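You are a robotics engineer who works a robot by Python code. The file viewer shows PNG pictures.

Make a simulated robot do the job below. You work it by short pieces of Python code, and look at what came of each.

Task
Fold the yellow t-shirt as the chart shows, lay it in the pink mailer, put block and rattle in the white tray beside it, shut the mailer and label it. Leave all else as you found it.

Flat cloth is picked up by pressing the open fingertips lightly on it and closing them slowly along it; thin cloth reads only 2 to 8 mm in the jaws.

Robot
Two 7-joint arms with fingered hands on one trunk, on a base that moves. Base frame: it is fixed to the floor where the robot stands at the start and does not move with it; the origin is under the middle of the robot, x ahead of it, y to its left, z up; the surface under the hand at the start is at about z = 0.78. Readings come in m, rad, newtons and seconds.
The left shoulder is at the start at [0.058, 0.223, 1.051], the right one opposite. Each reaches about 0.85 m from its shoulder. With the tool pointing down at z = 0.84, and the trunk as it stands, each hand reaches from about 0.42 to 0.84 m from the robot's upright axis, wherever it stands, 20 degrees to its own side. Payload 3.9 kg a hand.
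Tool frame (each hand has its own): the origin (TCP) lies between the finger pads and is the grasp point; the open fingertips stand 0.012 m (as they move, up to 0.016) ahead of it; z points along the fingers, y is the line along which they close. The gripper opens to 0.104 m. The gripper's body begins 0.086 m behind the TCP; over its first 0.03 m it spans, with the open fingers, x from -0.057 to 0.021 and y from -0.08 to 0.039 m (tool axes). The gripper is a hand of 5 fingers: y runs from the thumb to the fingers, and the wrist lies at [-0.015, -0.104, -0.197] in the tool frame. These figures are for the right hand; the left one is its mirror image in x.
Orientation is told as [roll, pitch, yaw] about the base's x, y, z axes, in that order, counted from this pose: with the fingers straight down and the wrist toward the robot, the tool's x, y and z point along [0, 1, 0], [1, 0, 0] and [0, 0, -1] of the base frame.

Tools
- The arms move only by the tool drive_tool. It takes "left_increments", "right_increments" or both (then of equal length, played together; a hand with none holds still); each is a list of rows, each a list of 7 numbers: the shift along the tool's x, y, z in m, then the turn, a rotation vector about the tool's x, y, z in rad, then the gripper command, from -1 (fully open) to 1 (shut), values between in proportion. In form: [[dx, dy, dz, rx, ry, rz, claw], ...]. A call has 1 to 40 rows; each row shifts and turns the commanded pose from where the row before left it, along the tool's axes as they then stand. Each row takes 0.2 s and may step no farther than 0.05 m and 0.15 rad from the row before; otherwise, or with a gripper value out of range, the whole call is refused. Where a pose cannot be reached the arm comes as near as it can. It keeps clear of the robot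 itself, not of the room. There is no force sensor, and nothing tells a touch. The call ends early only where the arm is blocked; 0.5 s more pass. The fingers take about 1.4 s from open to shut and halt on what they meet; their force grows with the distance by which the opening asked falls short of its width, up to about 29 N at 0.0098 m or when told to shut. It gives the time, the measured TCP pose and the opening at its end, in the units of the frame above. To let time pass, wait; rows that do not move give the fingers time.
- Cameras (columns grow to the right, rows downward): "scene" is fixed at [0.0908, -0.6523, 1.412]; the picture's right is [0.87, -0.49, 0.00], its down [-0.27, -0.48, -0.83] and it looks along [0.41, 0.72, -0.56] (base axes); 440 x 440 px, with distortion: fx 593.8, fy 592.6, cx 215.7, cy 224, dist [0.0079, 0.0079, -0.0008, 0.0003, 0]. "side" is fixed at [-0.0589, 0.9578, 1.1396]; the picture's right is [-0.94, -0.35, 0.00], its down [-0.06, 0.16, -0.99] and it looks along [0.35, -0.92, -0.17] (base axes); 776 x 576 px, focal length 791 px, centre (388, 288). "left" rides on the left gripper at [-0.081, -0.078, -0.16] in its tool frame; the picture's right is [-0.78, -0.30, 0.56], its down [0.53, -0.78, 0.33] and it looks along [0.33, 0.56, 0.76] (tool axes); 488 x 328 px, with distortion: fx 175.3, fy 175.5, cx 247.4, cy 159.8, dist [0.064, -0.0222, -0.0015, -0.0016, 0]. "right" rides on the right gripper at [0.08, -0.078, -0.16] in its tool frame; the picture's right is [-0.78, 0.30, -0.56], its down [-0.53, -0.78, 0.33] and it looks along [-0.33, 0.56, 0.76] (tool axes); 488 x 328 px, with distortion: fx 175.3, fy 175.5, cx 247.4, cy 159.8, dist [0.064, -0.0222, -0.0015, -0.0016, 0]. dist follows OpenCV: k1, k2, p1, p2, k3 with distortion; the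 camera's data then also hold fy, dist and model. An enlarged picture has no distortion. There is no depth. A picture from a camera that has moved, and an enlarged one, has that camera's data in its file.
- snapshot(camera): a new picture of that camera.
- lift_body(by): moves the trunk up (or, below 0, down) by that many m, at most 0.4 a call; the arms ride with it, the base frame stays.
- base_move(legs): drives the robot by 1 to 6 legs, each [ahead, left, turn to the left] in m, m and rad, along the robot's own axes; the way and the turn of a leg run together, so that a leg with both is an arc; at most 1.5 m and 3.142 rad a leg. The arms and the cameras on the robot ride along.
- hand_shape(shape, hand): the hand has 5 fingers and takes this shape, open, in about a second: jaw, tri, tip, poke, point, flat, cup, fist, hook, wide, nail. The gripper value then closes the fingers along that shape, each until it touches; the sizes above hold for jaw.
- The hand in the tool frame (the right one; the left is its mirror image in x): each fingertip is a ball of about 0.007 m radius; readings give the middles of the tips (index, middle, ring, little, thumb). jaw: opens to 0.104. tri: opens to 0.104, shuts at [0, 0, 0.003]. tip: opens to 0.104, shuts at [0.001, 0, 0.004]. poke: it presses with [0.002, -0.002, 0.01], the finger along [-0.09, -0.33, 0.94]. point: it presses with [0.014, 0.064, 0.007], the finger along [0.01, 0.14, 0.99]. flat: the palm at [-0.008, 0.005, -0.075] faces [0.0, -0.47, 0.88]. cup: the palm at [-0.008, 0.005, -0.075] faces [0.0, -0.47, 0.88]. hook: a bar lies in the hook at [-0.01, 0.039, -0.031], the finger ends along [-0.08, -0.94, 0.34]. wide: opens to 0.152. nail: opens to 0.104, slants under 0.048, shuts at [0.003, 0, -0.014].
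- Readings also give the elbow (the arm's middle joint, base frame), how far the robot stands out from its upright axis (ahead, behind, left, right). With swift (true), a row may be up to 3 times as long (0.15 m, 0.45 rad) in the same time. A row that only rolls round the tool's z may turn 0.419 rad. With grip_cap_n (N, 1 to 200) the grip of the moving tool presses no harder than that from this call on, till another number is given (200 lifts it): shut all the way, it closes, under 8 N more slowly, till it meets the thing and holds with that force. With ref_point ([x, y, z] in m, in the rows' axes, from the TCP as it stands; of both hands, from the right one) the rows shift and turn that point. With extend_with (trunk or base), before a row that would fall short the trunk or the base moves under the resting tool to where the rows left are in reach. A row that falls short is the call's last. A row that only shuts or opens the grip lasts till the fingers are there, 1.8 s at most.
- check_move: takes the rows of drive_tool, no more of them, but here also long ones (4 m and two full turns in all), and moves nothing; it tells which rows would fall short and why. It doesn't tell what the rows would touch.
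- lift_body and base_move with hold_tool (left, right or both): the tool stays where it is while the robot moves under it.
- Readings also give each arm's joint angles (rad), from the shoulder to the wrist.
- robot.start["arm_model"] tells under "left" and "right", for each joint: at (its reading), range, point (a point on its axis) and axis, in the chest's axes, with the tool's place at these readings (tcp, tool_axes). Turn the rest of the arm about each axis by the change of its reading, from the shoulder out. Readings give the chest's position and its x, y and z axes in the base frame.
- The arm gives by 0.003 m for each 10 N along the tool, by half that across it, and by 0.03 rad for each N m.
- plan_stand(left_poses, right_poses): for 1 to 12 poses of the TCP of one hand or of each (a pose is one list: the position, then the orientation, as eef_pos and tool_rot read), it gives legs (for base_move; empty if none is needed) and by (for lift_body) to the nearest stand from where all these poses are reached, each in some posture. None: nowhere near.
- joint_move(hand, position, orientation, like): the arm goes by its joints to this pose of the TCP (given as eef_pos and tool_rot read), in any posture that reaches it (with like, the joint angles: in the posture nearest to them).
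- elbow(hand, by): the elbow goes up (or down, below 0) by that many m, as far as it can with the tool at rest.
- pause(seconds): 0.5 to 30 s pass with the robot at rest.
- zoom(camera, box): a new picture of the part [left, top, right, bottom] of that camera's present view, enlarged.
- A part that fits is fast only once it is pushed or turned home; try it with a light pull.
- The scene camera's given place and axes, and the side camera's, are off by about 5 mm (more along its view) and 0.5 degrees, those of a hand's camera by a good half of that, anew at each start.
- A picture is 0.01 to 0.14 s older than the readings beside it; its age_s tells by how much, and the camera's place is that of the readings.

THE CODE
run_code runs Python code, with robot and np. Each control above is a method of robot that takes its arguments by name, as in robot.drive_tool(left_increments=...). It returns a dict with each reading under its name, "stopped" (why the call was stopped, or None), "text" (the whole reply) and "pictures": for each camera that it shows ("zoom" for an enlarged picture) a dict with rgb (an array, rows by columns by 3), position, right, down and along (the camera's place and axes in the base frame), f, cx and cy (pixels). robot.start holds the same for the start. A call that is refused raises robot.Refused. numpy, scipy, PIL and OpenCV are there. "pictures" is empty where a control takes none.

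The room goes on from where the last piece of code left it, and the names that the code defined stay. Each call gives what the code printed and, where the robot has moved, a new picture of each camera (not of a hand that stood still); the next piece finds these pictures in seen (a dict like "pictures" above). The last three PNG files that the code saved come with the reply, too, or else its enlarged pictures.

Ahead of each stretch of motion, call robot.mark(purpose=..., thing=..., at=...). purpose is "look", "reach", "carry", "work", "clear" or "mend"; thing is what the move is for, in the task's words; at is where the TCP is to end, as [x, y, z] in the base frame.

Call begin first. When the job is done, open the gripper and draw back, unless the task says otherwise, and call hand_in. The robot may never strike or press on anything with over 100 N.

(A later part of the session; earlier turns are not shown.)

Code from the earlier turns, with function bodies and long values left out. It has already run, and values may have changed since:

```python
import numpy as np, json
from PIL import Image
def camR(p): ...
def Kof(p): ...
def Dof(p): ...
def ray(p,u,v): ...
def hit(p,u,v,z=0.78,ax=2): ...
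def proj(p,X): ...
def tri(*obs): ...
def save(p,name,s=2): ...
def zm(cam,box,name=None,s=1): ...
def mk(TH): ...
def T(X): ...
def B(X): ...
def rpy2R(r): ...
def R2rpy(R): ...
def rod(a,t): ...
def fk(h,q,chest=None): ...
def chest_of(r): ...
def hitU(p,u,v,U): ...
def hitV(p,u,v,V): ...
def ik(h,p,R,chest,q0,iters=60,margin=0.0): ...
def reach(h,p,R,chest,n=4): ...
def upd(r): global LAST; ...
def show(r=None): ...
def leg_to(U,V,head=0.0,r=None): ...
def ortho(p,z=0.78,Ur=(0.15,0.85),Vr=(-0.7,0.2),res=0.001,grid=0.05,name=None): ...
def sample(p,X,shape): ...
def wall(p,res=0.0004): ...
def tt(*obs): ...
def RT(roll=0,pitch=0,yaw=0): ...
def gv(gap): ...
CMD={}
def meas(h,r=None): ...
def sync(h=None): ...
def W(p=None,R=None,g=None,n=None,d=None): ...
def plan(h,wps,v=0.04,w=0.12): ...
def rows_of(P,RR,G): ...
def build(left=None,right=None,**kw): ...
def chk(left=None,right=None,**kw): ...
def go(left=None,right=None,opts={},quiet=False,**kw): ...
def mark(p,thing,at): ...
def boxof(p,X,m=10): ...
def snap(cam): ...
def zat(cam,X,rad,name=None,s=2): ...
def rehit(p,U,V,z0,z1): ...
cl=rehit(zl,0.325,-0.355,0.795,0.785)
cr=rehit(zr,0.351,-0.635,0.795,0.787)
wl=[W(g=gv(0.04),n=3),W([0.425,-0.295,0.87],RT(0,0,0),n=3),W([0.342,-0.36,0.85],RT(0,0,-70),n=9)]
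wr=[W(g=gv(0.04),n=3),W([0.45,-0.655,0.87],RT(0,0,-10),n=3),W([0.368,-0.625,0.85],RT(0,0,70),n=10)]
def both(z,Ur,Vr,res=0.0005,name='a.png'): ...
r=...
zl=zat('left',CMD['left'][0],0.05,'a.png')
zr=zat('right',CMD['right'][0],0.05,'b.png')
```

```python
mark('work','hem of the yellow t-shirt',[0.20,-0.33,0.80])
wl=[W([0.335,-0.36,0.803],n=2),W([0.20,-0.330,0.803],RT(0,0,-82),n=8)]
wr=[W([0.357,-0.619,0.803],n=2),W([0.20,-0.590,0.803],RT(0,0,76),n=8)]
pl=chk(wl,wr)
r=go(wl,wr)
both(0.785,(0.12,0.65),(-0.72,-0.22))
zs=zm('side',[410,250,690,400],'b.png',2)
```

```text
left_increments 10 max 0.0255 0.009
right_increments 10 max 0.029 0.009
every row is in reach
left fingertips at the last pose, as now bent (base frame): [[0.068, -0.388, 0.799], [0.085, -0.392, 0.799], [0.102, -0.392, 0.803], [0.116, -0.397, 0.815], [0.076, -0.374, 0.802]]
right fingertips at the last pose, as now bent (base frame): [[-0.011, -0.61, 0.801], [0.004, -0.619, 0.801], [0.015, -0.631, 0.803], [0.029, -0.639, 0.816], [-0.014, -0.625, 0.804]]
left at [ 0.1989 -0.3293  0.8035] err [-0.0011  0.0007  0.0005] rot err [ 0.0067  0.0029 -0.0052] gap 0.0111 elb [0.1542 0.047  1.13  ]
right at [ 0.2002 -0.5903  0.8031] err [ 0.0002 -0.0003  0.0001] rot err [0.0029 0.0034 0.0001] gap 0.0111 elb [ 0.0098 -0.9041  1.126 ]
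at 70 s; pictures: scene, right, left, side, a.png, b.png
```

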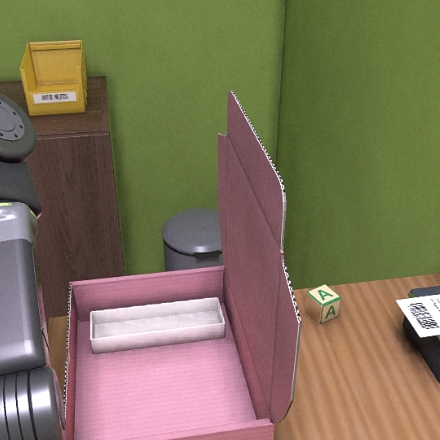

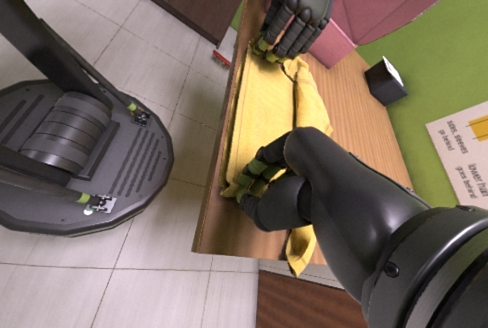

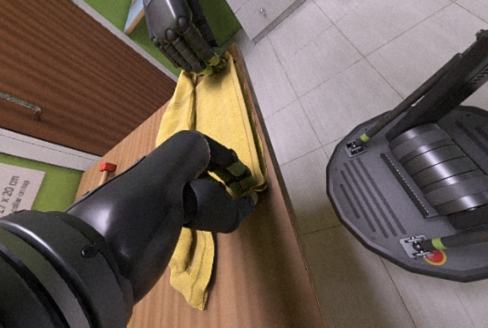

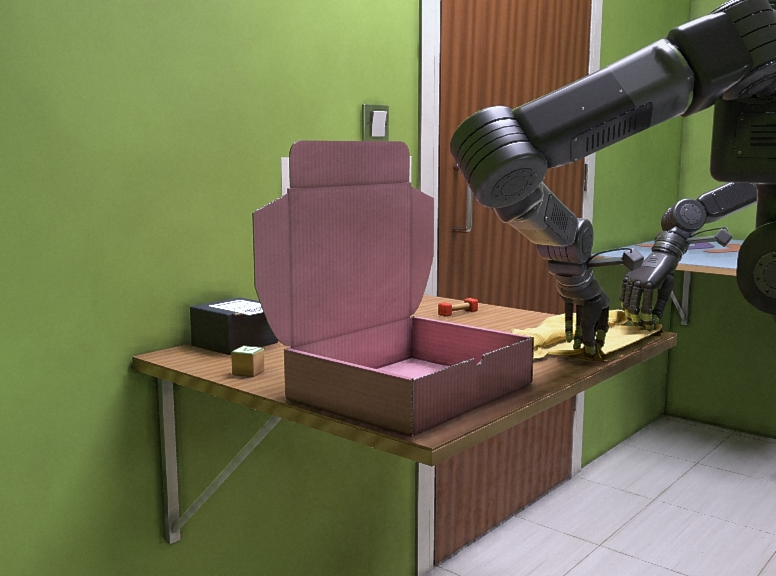

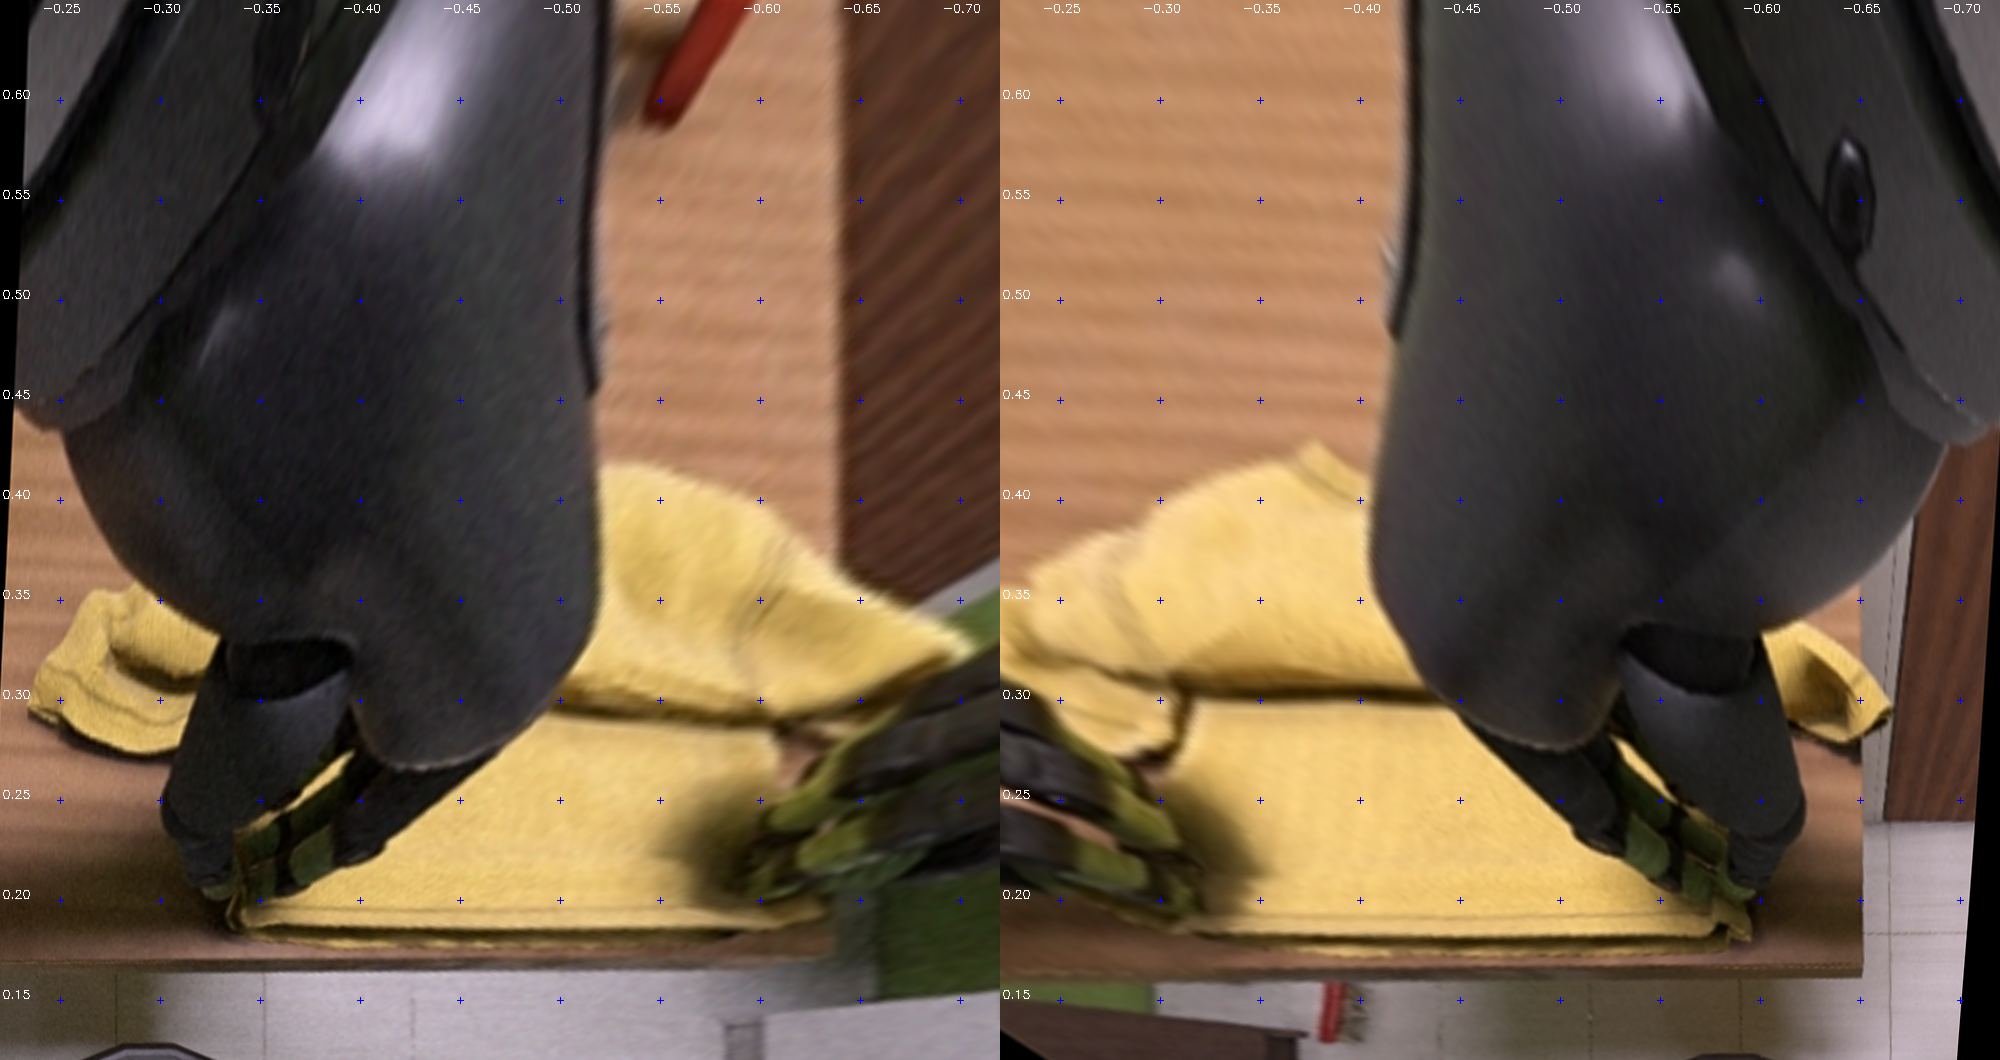

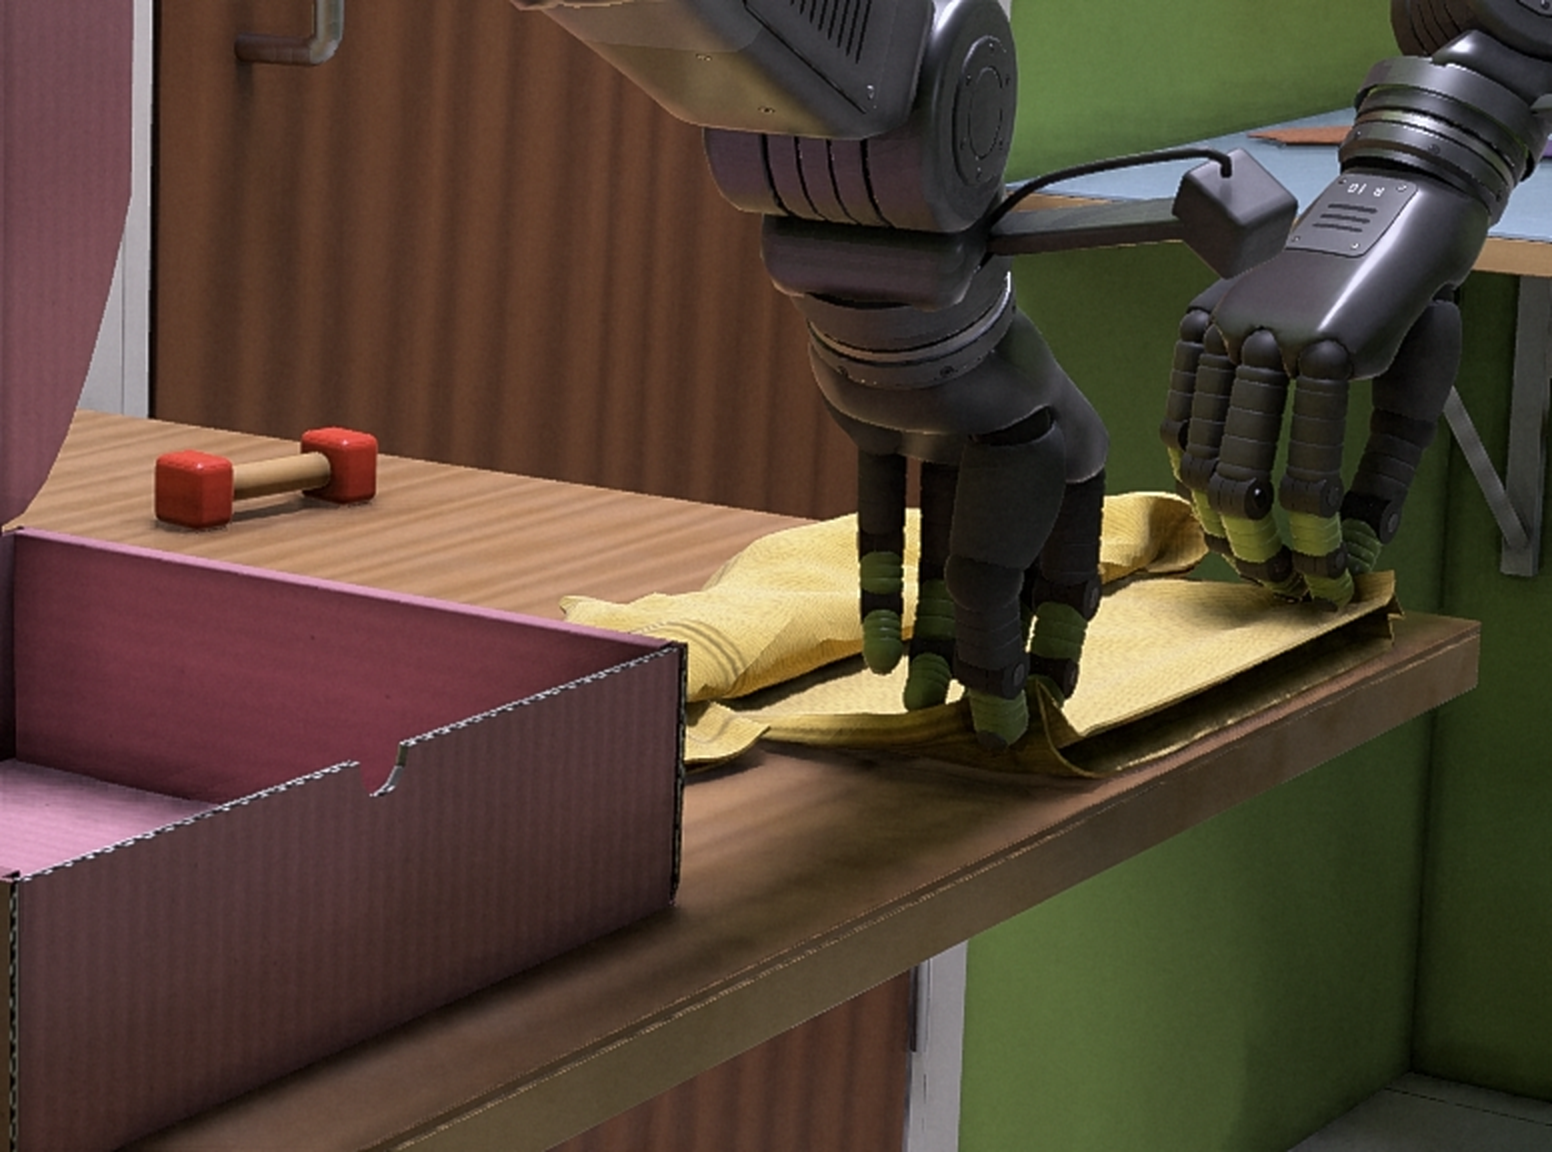

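```python
mark('reach','shoulders of the yellow t-shirt',[0.36,-0.33,0.795])
wl=[W(d=[0,0.002,-0.008],n=1),W(g=gv(0.035),n=3),W([0.21,-0.328,0.85],RT(0,0,-75),n=3),W([0.35,-0.32,0.87],RT(0,0,-10),gv(0.05),n=9)]
wr=[W(d=[0,-0.002,-0.008],n=1),W(g=gv(0.035),n=3),W([0.21,-0.592,0.85],RT(0,0,70),n=3),W([0.35,-0.57,0.87],RT(0,0,10),gv(0.05),n=9)]
pl=chk(wl,wr)
r=go(wl,wr)
both(0.795,(0.15,0.5),(-0.70,-0.22))
zl=zm('left',[230,30,488,260],'b.png',3);zr=zm('right',[0,30,258,260],'c.png',3)
```

```text
left_increments 16 max 0.0257 0.126
right_increments 16 max 0.0257 0.116
every row is in reach
left fingertips at the last pose, as now bent (base frame): [[0.228, -0.431, 0.867], [0.236, -0.416, 0.867], [0.242, -0.4, 0.87], [0.251, -0.389, 0.882], [0.217, -0.419, 0.87]]
right fingertips at the last pose, as now bent (base frame): [[0.148, -0.651, 0.867], [0.145, -0.668, 0.867], [0.139, -0.683, 0.869], [0.139, -0.7, 0.882], [0.134, -0.654, 0.87]]
left at [ 0.3499 -0.3207  0.8694] err [-0.0001 -0.0007 -0.0006] rot err [ 0.      0.     -0.0019] gap 0.0492 elb [ 0.1531 -0.0001  1.074 ]
right at [ 0.3509 -0.5706  0.8702] err [ 0.0009 -0.0006  0.0002] rot err [-0.0027  0.0036 -0.002 ] gap 0.0492 elb [ 0.0553 -0.8325  1.046 ]
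at 75 s; pictures: scene, right, left, side, a.png, b.png, c.png
```

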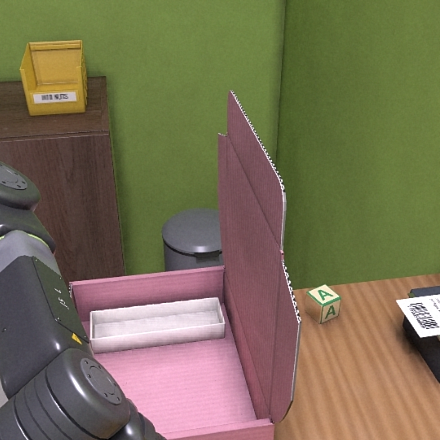

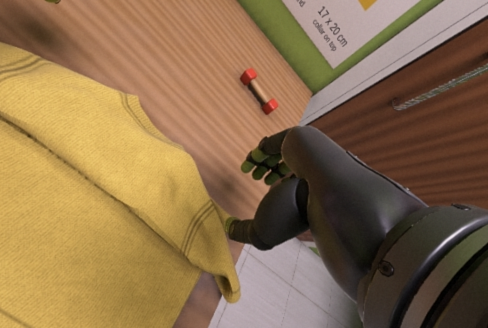

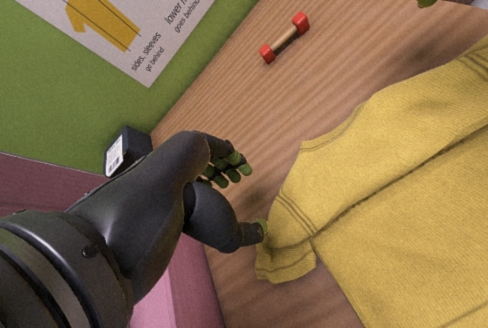

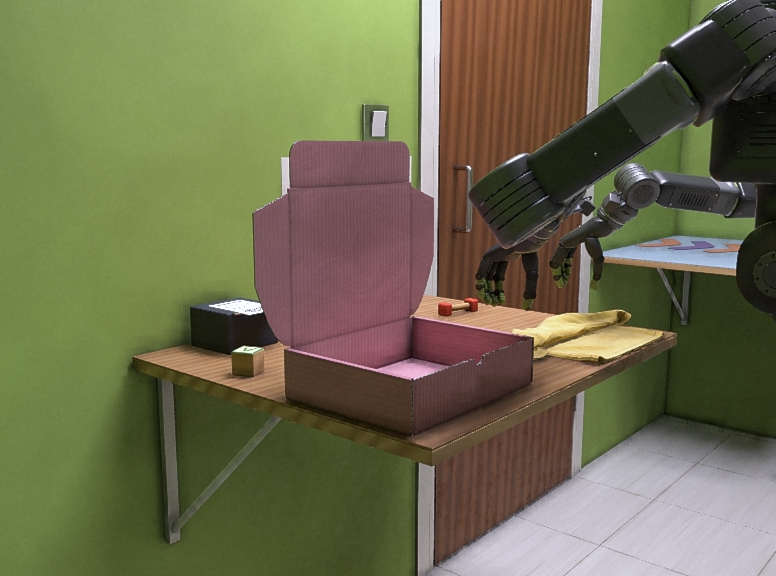

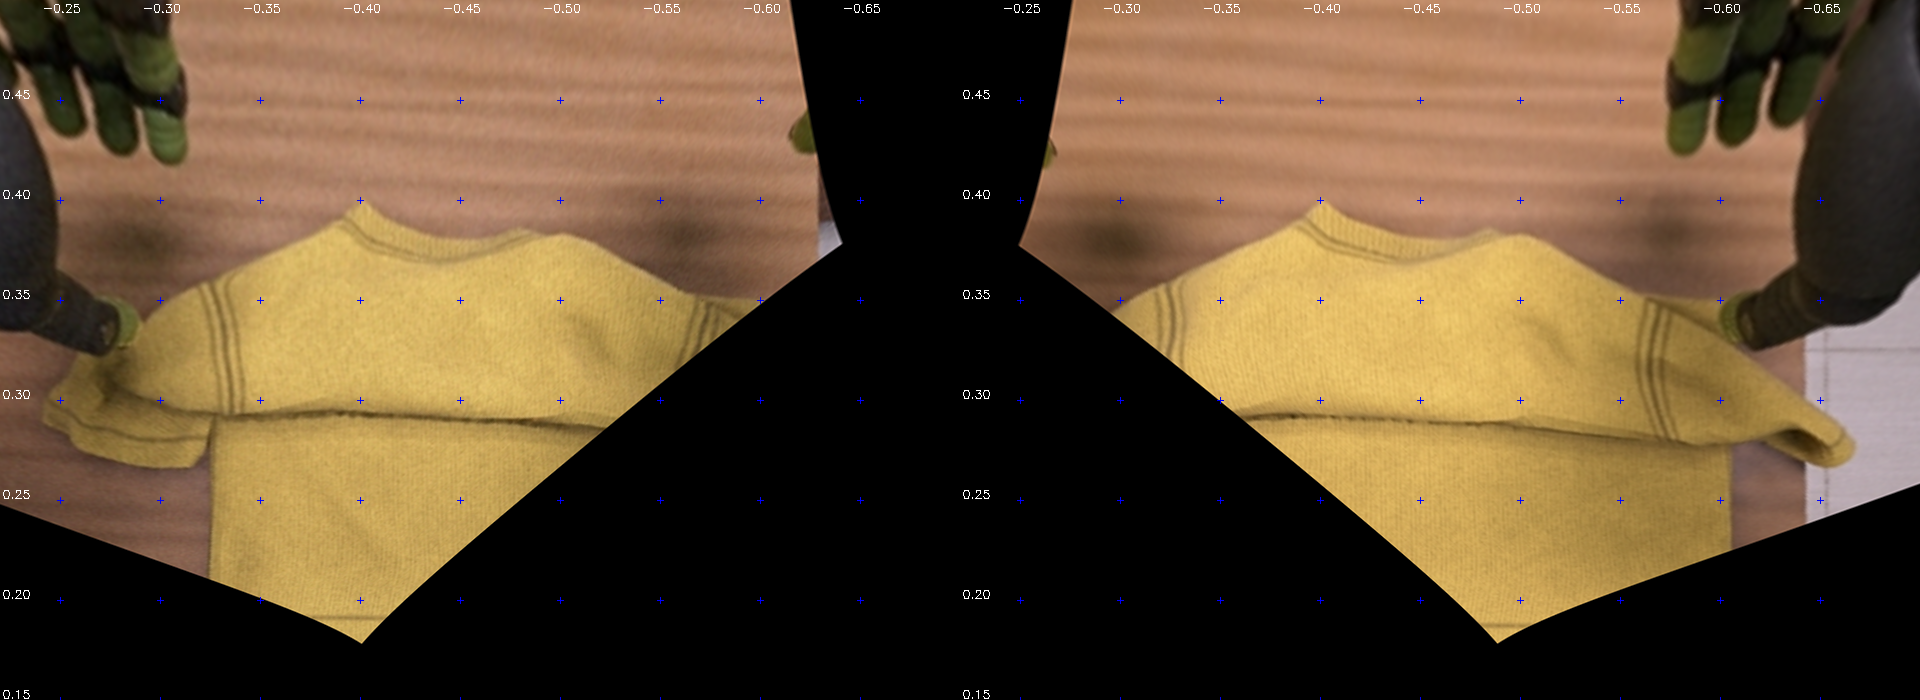

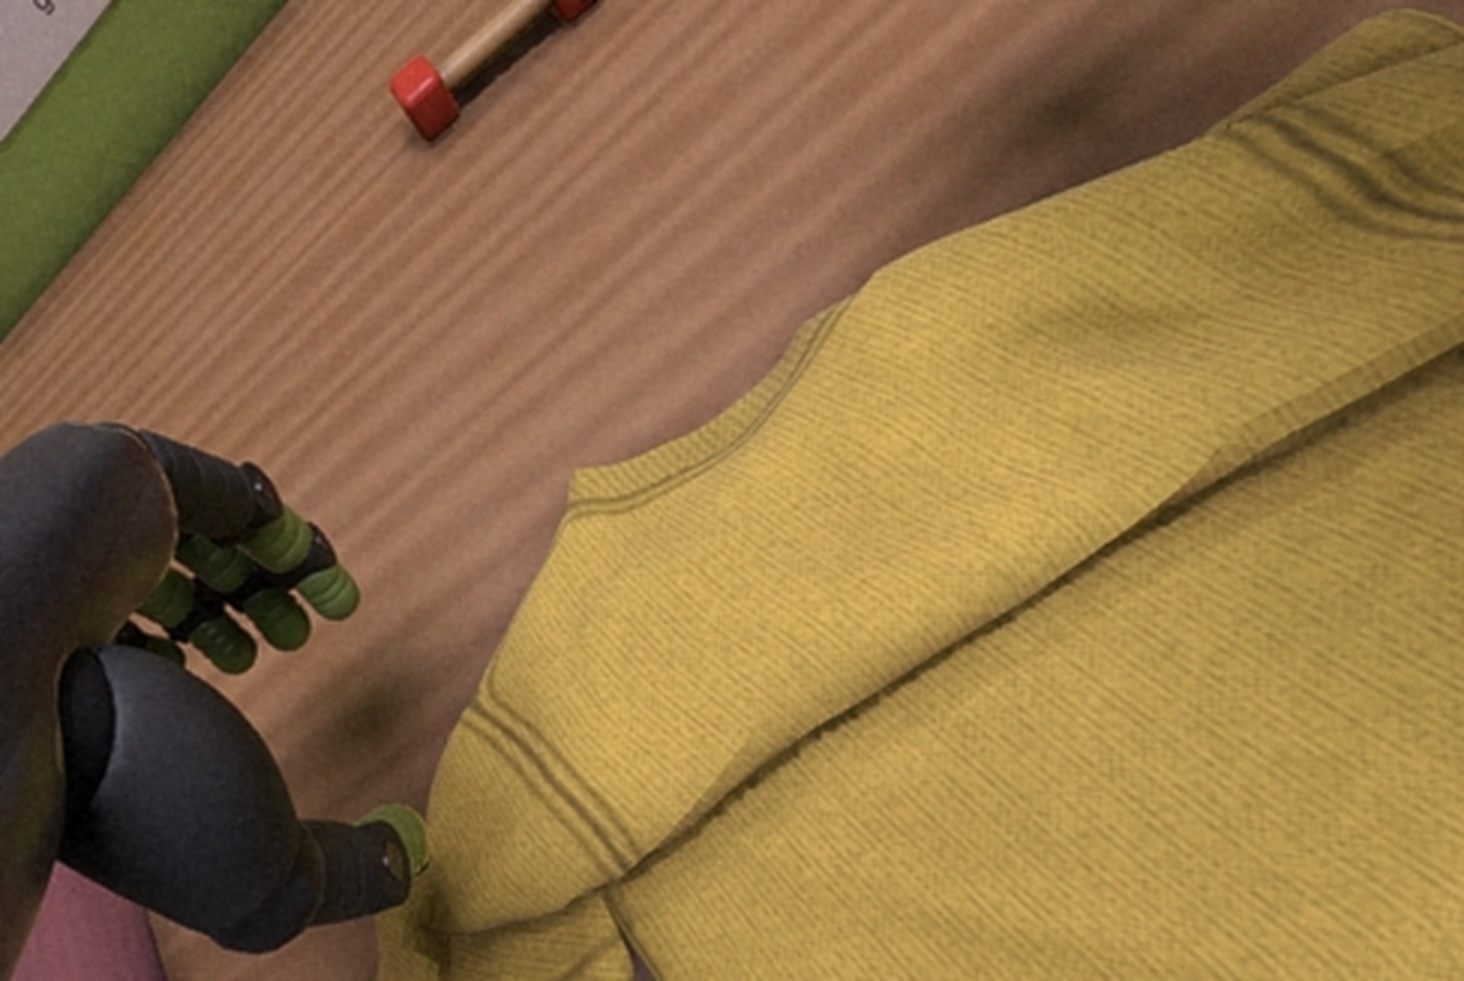

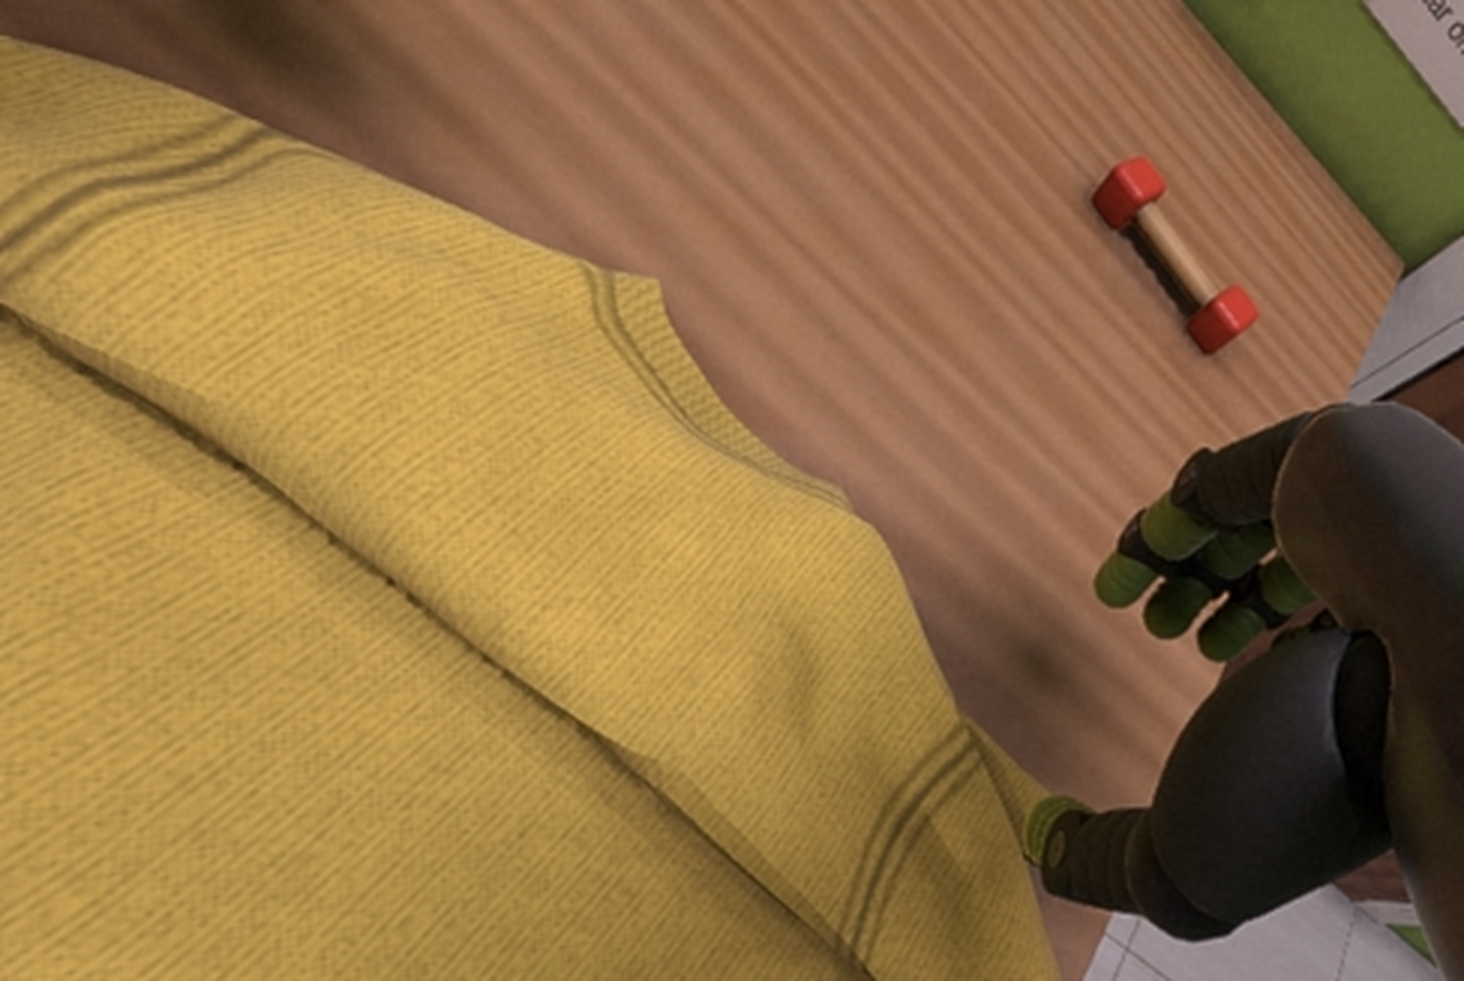

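```python
print('collar L',tt((zl,574/3,467/3),(zr,658/3,279/3)))
print('collar stitch L',tt((zl,565/3,510/3),(zr,597/3,265/3)))
print('sh L',tt((zl,468/3,706/3),(zr,264/3,126/3)))
print('sh R',tt((zl,1262/3,110/3),(zr,975/3,730/3)))
print('collar R',tt((zl,806/3,322/3),(zr,836/3,483/3)))
print('bump R',tt((zl,880/3,270/3),(zr,875/3,527/3)))
print('facet',tt((zl,1222/3,450/3),(zr,648/3,752/3)))
zs=zm('side',[500,290,660,380],'a.png',2)
```

```text
collar L (array([ 0.4006, -0.4015,  0.7948]), [0.0, 0.0])
collar stitch L (array([ 0.3901, -0.3897,  0.7951]), [0.0001, 0.0001])
sh L (array([ 0.3571, -0.3249,  0.7977]), [0.0001, 0.0001])
sh R (array([ 0.3441, -0.5645,  0.8089]), [0.0016, 0.0016])
collar R (array([ 0.3896, -0.4821,  0.788 ]), [0.0007, 0.0007])
bump R (array([ 0.382 , -0.5014,  0.7967]), [0.0007, 0.0007])
facet (array([ 0.2916, -0.4991,  0.8011]), [0.0, 0.0])
at 75 s; pictures: a.png
```

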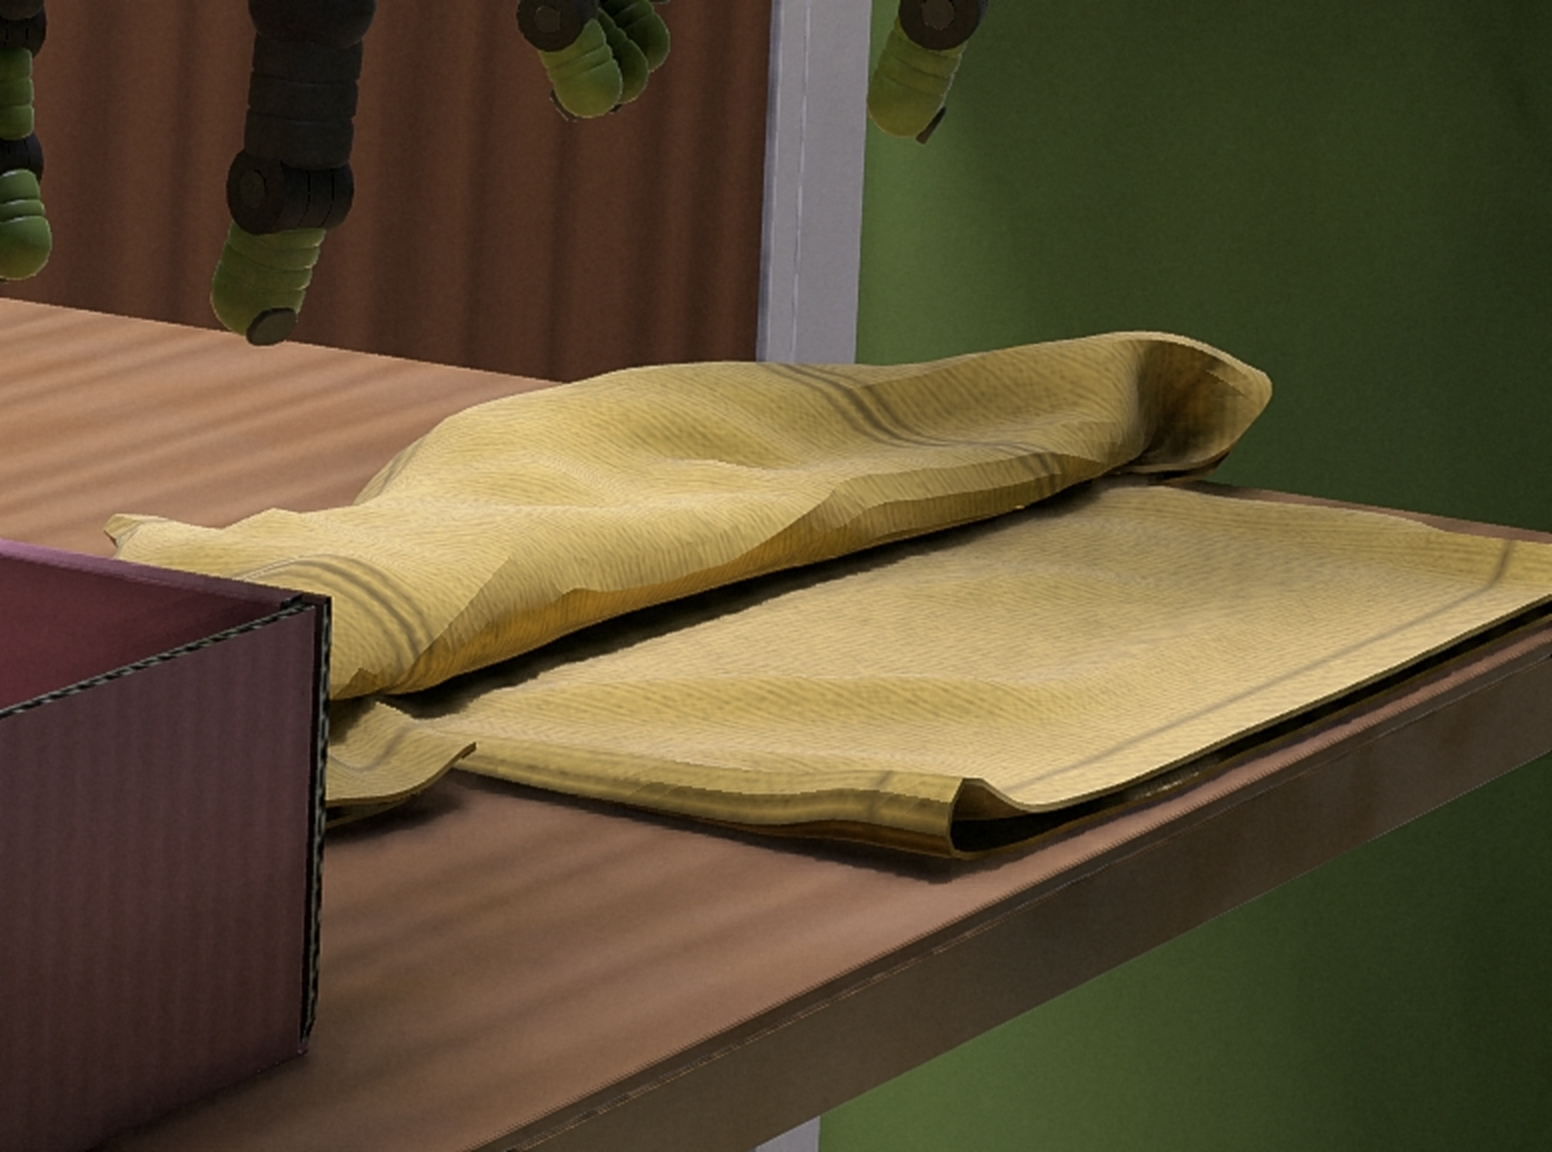

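```python
RL=RT(-11,0,-4);RR_=RT(11,0,4)
wl=[W([0.367,-0.352,0.815],RL,gv(0.036),n=4),W([0.367,-0.352,0.794],n=3),W(g=1,n=6),W(n=2)]
wr=[W([0.363,-0.536,0.822],RR_,gv(0.036),n=4),W([0.363,-0.536,0.798],n=3),W(g=1,n=6),W(n=2)]
pl=chk(wl,wr)
r=go(wl,wr)
print(r['left_fingertips'],r['right_fingertips'])
zl=zat('left',CMD['left'][0],0.05,'a.png');zr=zat('right',CMD['right'][0],0.05,'b.png')
```

```text
left_increments 15 max 0.0216 0.055
right_increments 15 max 0.0194 0.055
every row is in reach
left fingertips at the last pose, as now bent (base frame): [[0.252, -0.474, 0.791], [0.259, -0.459, 0.788], [0.267, -0.444, 0.789], [0.276, -0.429, 0.798], [0.196, -0.442, 0.791]]
right fingertips at the last pose, as now bent (base frame): [[0.192, -0.63, 0.795], [0.188, -0.646, 0.792], [0.184, -0.662, 0.793], [0.18, -0.68, 0.801], [0.128, -0.619, 0.795]]
left at [ 0.3665 -0.3525  0.7947] err [-0.0005 -0.0005  0.0007] rot err [-0.      0.     -0.0066] gap 0.0111 elb [ 0.1341 -0.024   1.036 ]
right at [ 0.3632 -0.5367  0.7981] err [ 0.0002 -0.0007  0.0001] rot err [-0.0001  0.002  -0.0022] gap 0.0122 elb [ 0.0402 -0.7996  1.01  ]
[[-0.0066, 0.0091, 0.0038], [0.0097, 0.0106, 0.0013], [0.028, 0.0079, 0.0017], [0.042, 0.0098, -0.0118], [-0.0008, -0.0042, 0.0004]] [[0.0054, 0.0083, 0.0028], [-0.0113, 0.0112, 0.0029], [-0.0274, 0.0081, 0.0001], [-0.0429, 0.0095, -0.0116], [0.001, -0.0046, 0.0001]]
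at 81 s; pictures: scene, right, left, side, a.png, b.png
```

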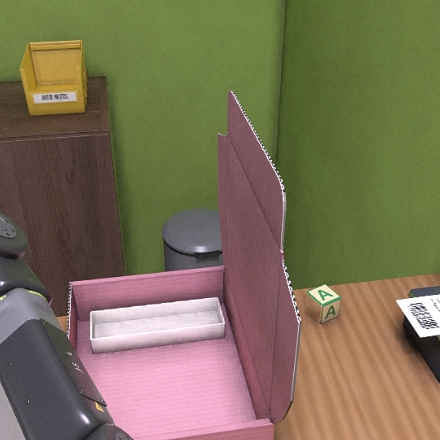

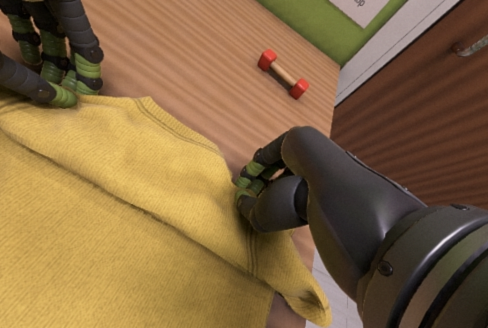

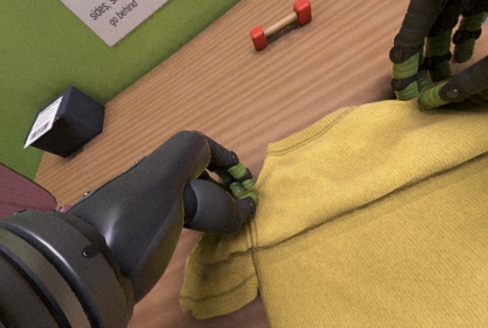

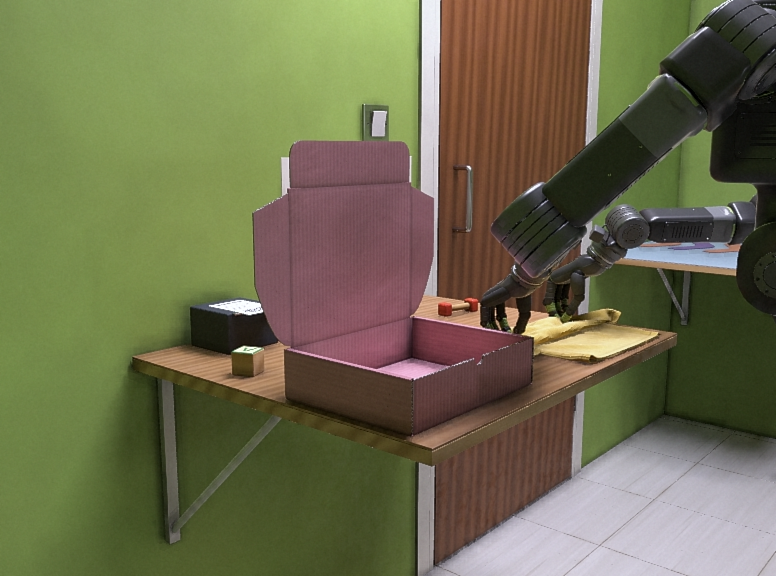

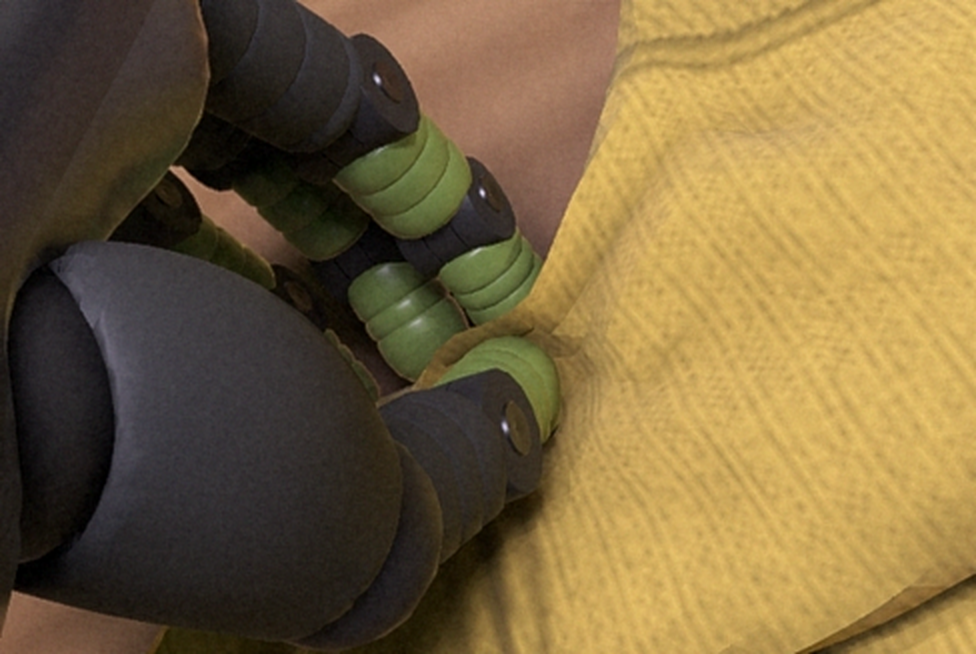

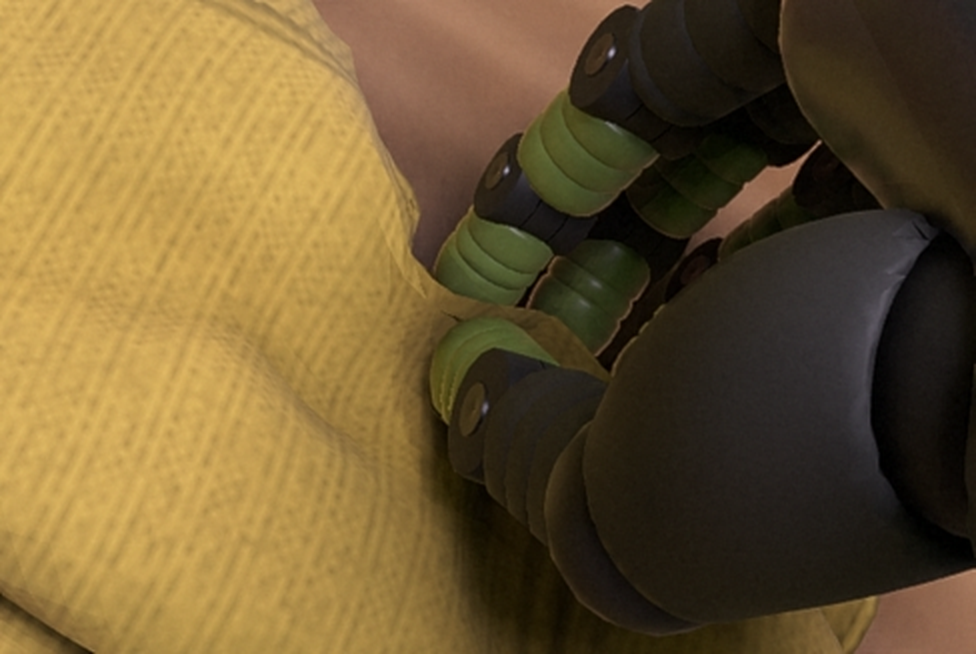

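```python
mark('work','shoulders of the yellow t-shirt',[0.547,-0.367,0.797])
wl=[W([0.372,-0.353,0.84],n=3),W([0.43,-0.362,0.945],n=5)]
wr=[W([0.368,-0.538,0.843],n=3),W([0.426,-0.549,0.945],n=5)]
r=go(wl,wr)
zs=zm('side',[440,200,690,390],'a.png',2)
```

```text
left at [ 0.4292 -0.3633  0.945 ] err [-0.0008 -0.0013  0.    ] rot err [ 0.0021  0.0018 -0.0066] gap 0.0089 elb [ 0.1956 -0.0327  1.101 ]
right at [ 0.4276 -0.5502  0.9447] err [ 0.0016 -0.0012 -0.0003] rot err [-0.0003  0.004  -0.0022] gap 0.007 elb [ 0.111  -0.8071  1.058 ]
at 83 s; pictures: scene, right, left, side, a.png
```

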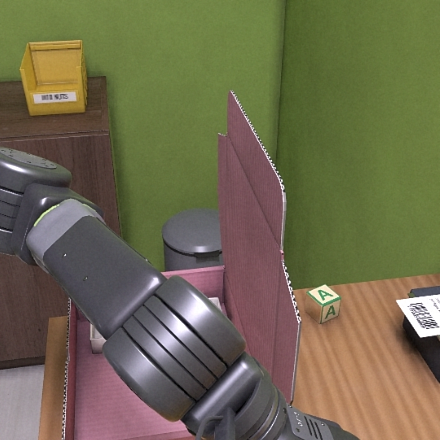

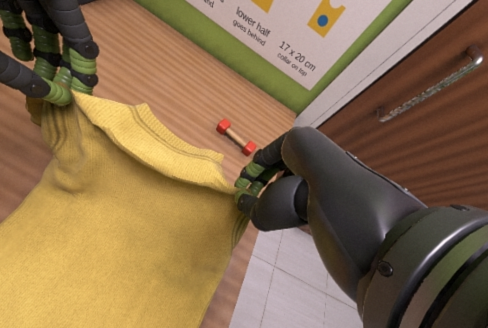

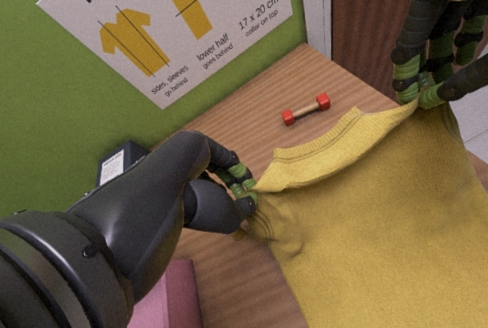

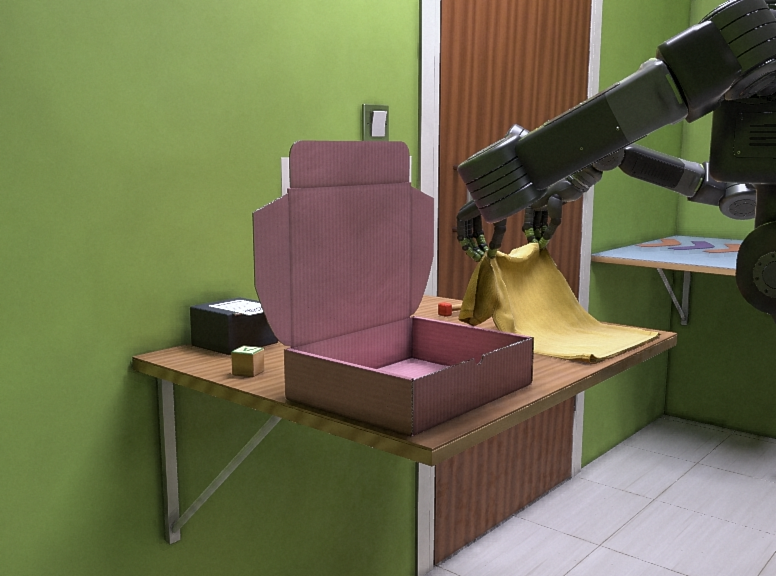

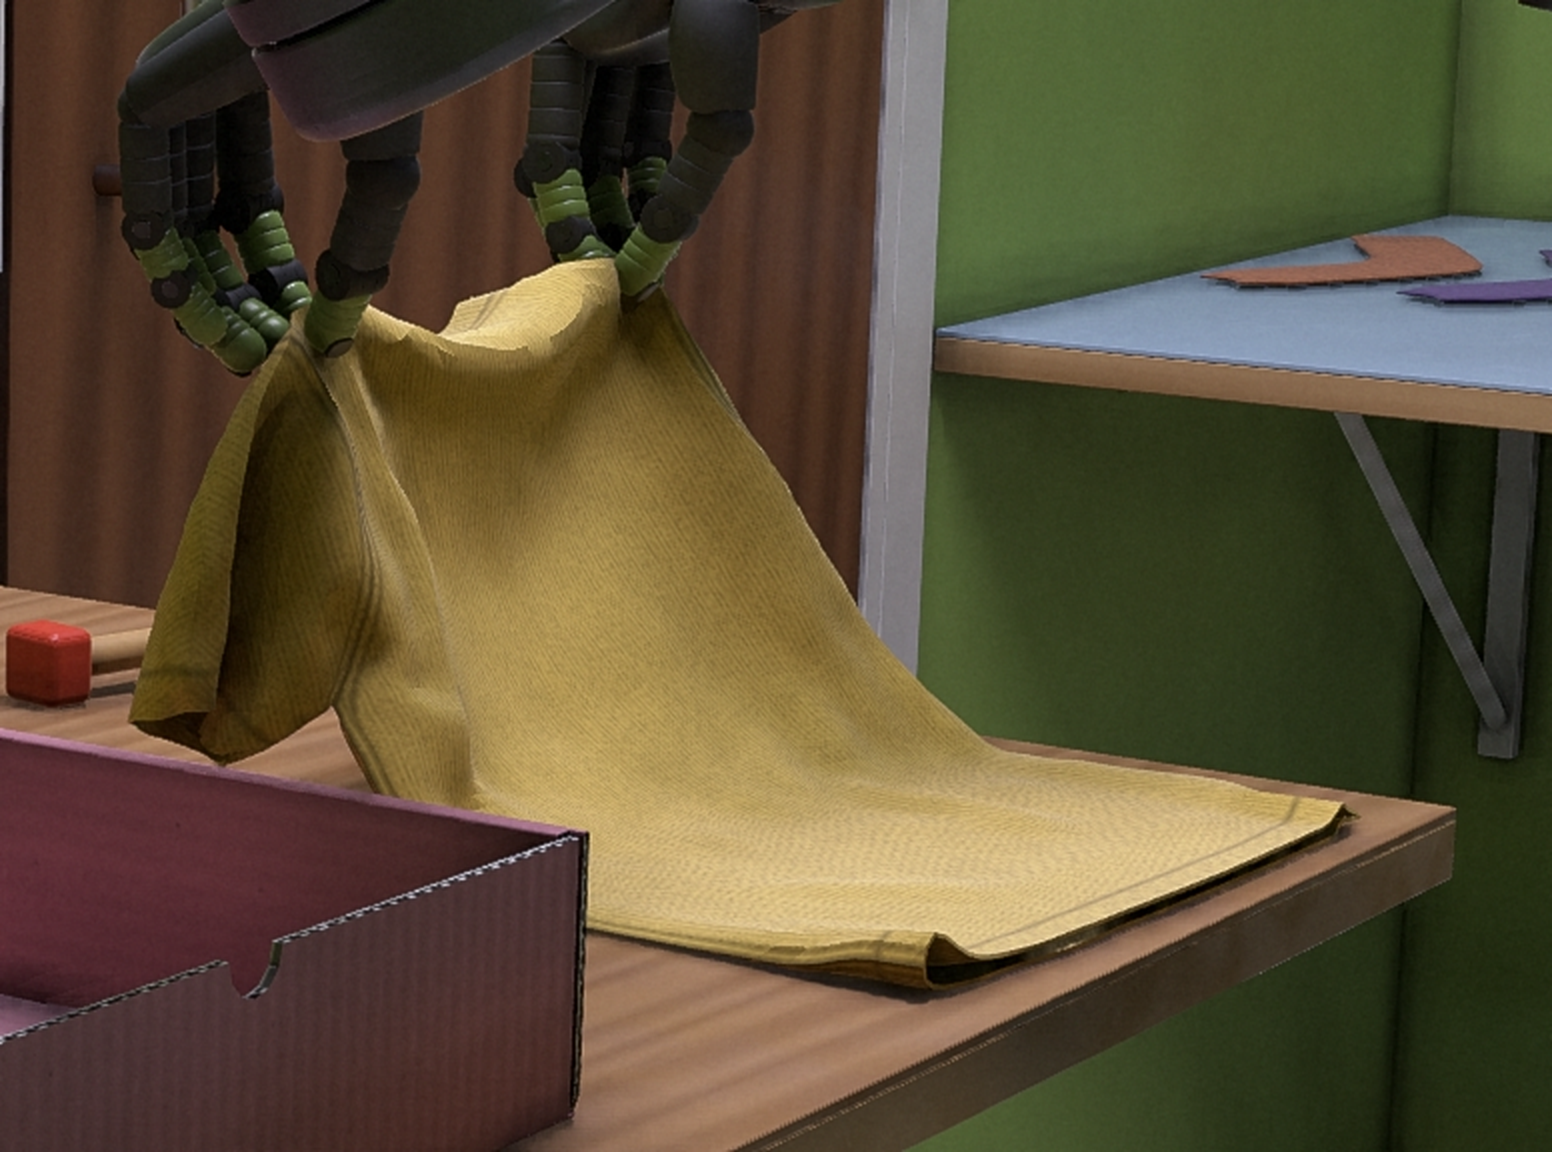

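```python
zl=zm('left',[200,150,330,290],'b.png',2);zr=zm('right',[0,70,130,210],'c.png',2)
zr2=zm('right',[190,170,290,290],'a.png',2)
print(hitV(zs,135/2,718/2,-0.33),hitV(zs,225/2,762/2,-0.33),hitV(zs,335/2,705/2,-0.33))
print('hem',T(hit(zs,930/2,985/2,0.781)),T(hit(zs,1350/2,822/2,0.783)), 'table corner',T(hit(zs,1455/2,808/2,0.78)))
```

```text
[ 0.4746 -0.33    0.8238] [ 0.4403 -0.33    0.8146] [ 0.4006 -0.33    0.8381]
hem [ 0.2095 -0.3448  0.781 ] [ 0.1941 -0.6095  0.783 ] table corner [ 0.1805 -0.664   0.78  ]
at 85 s; pictures: b.png, c.png, a.png
```

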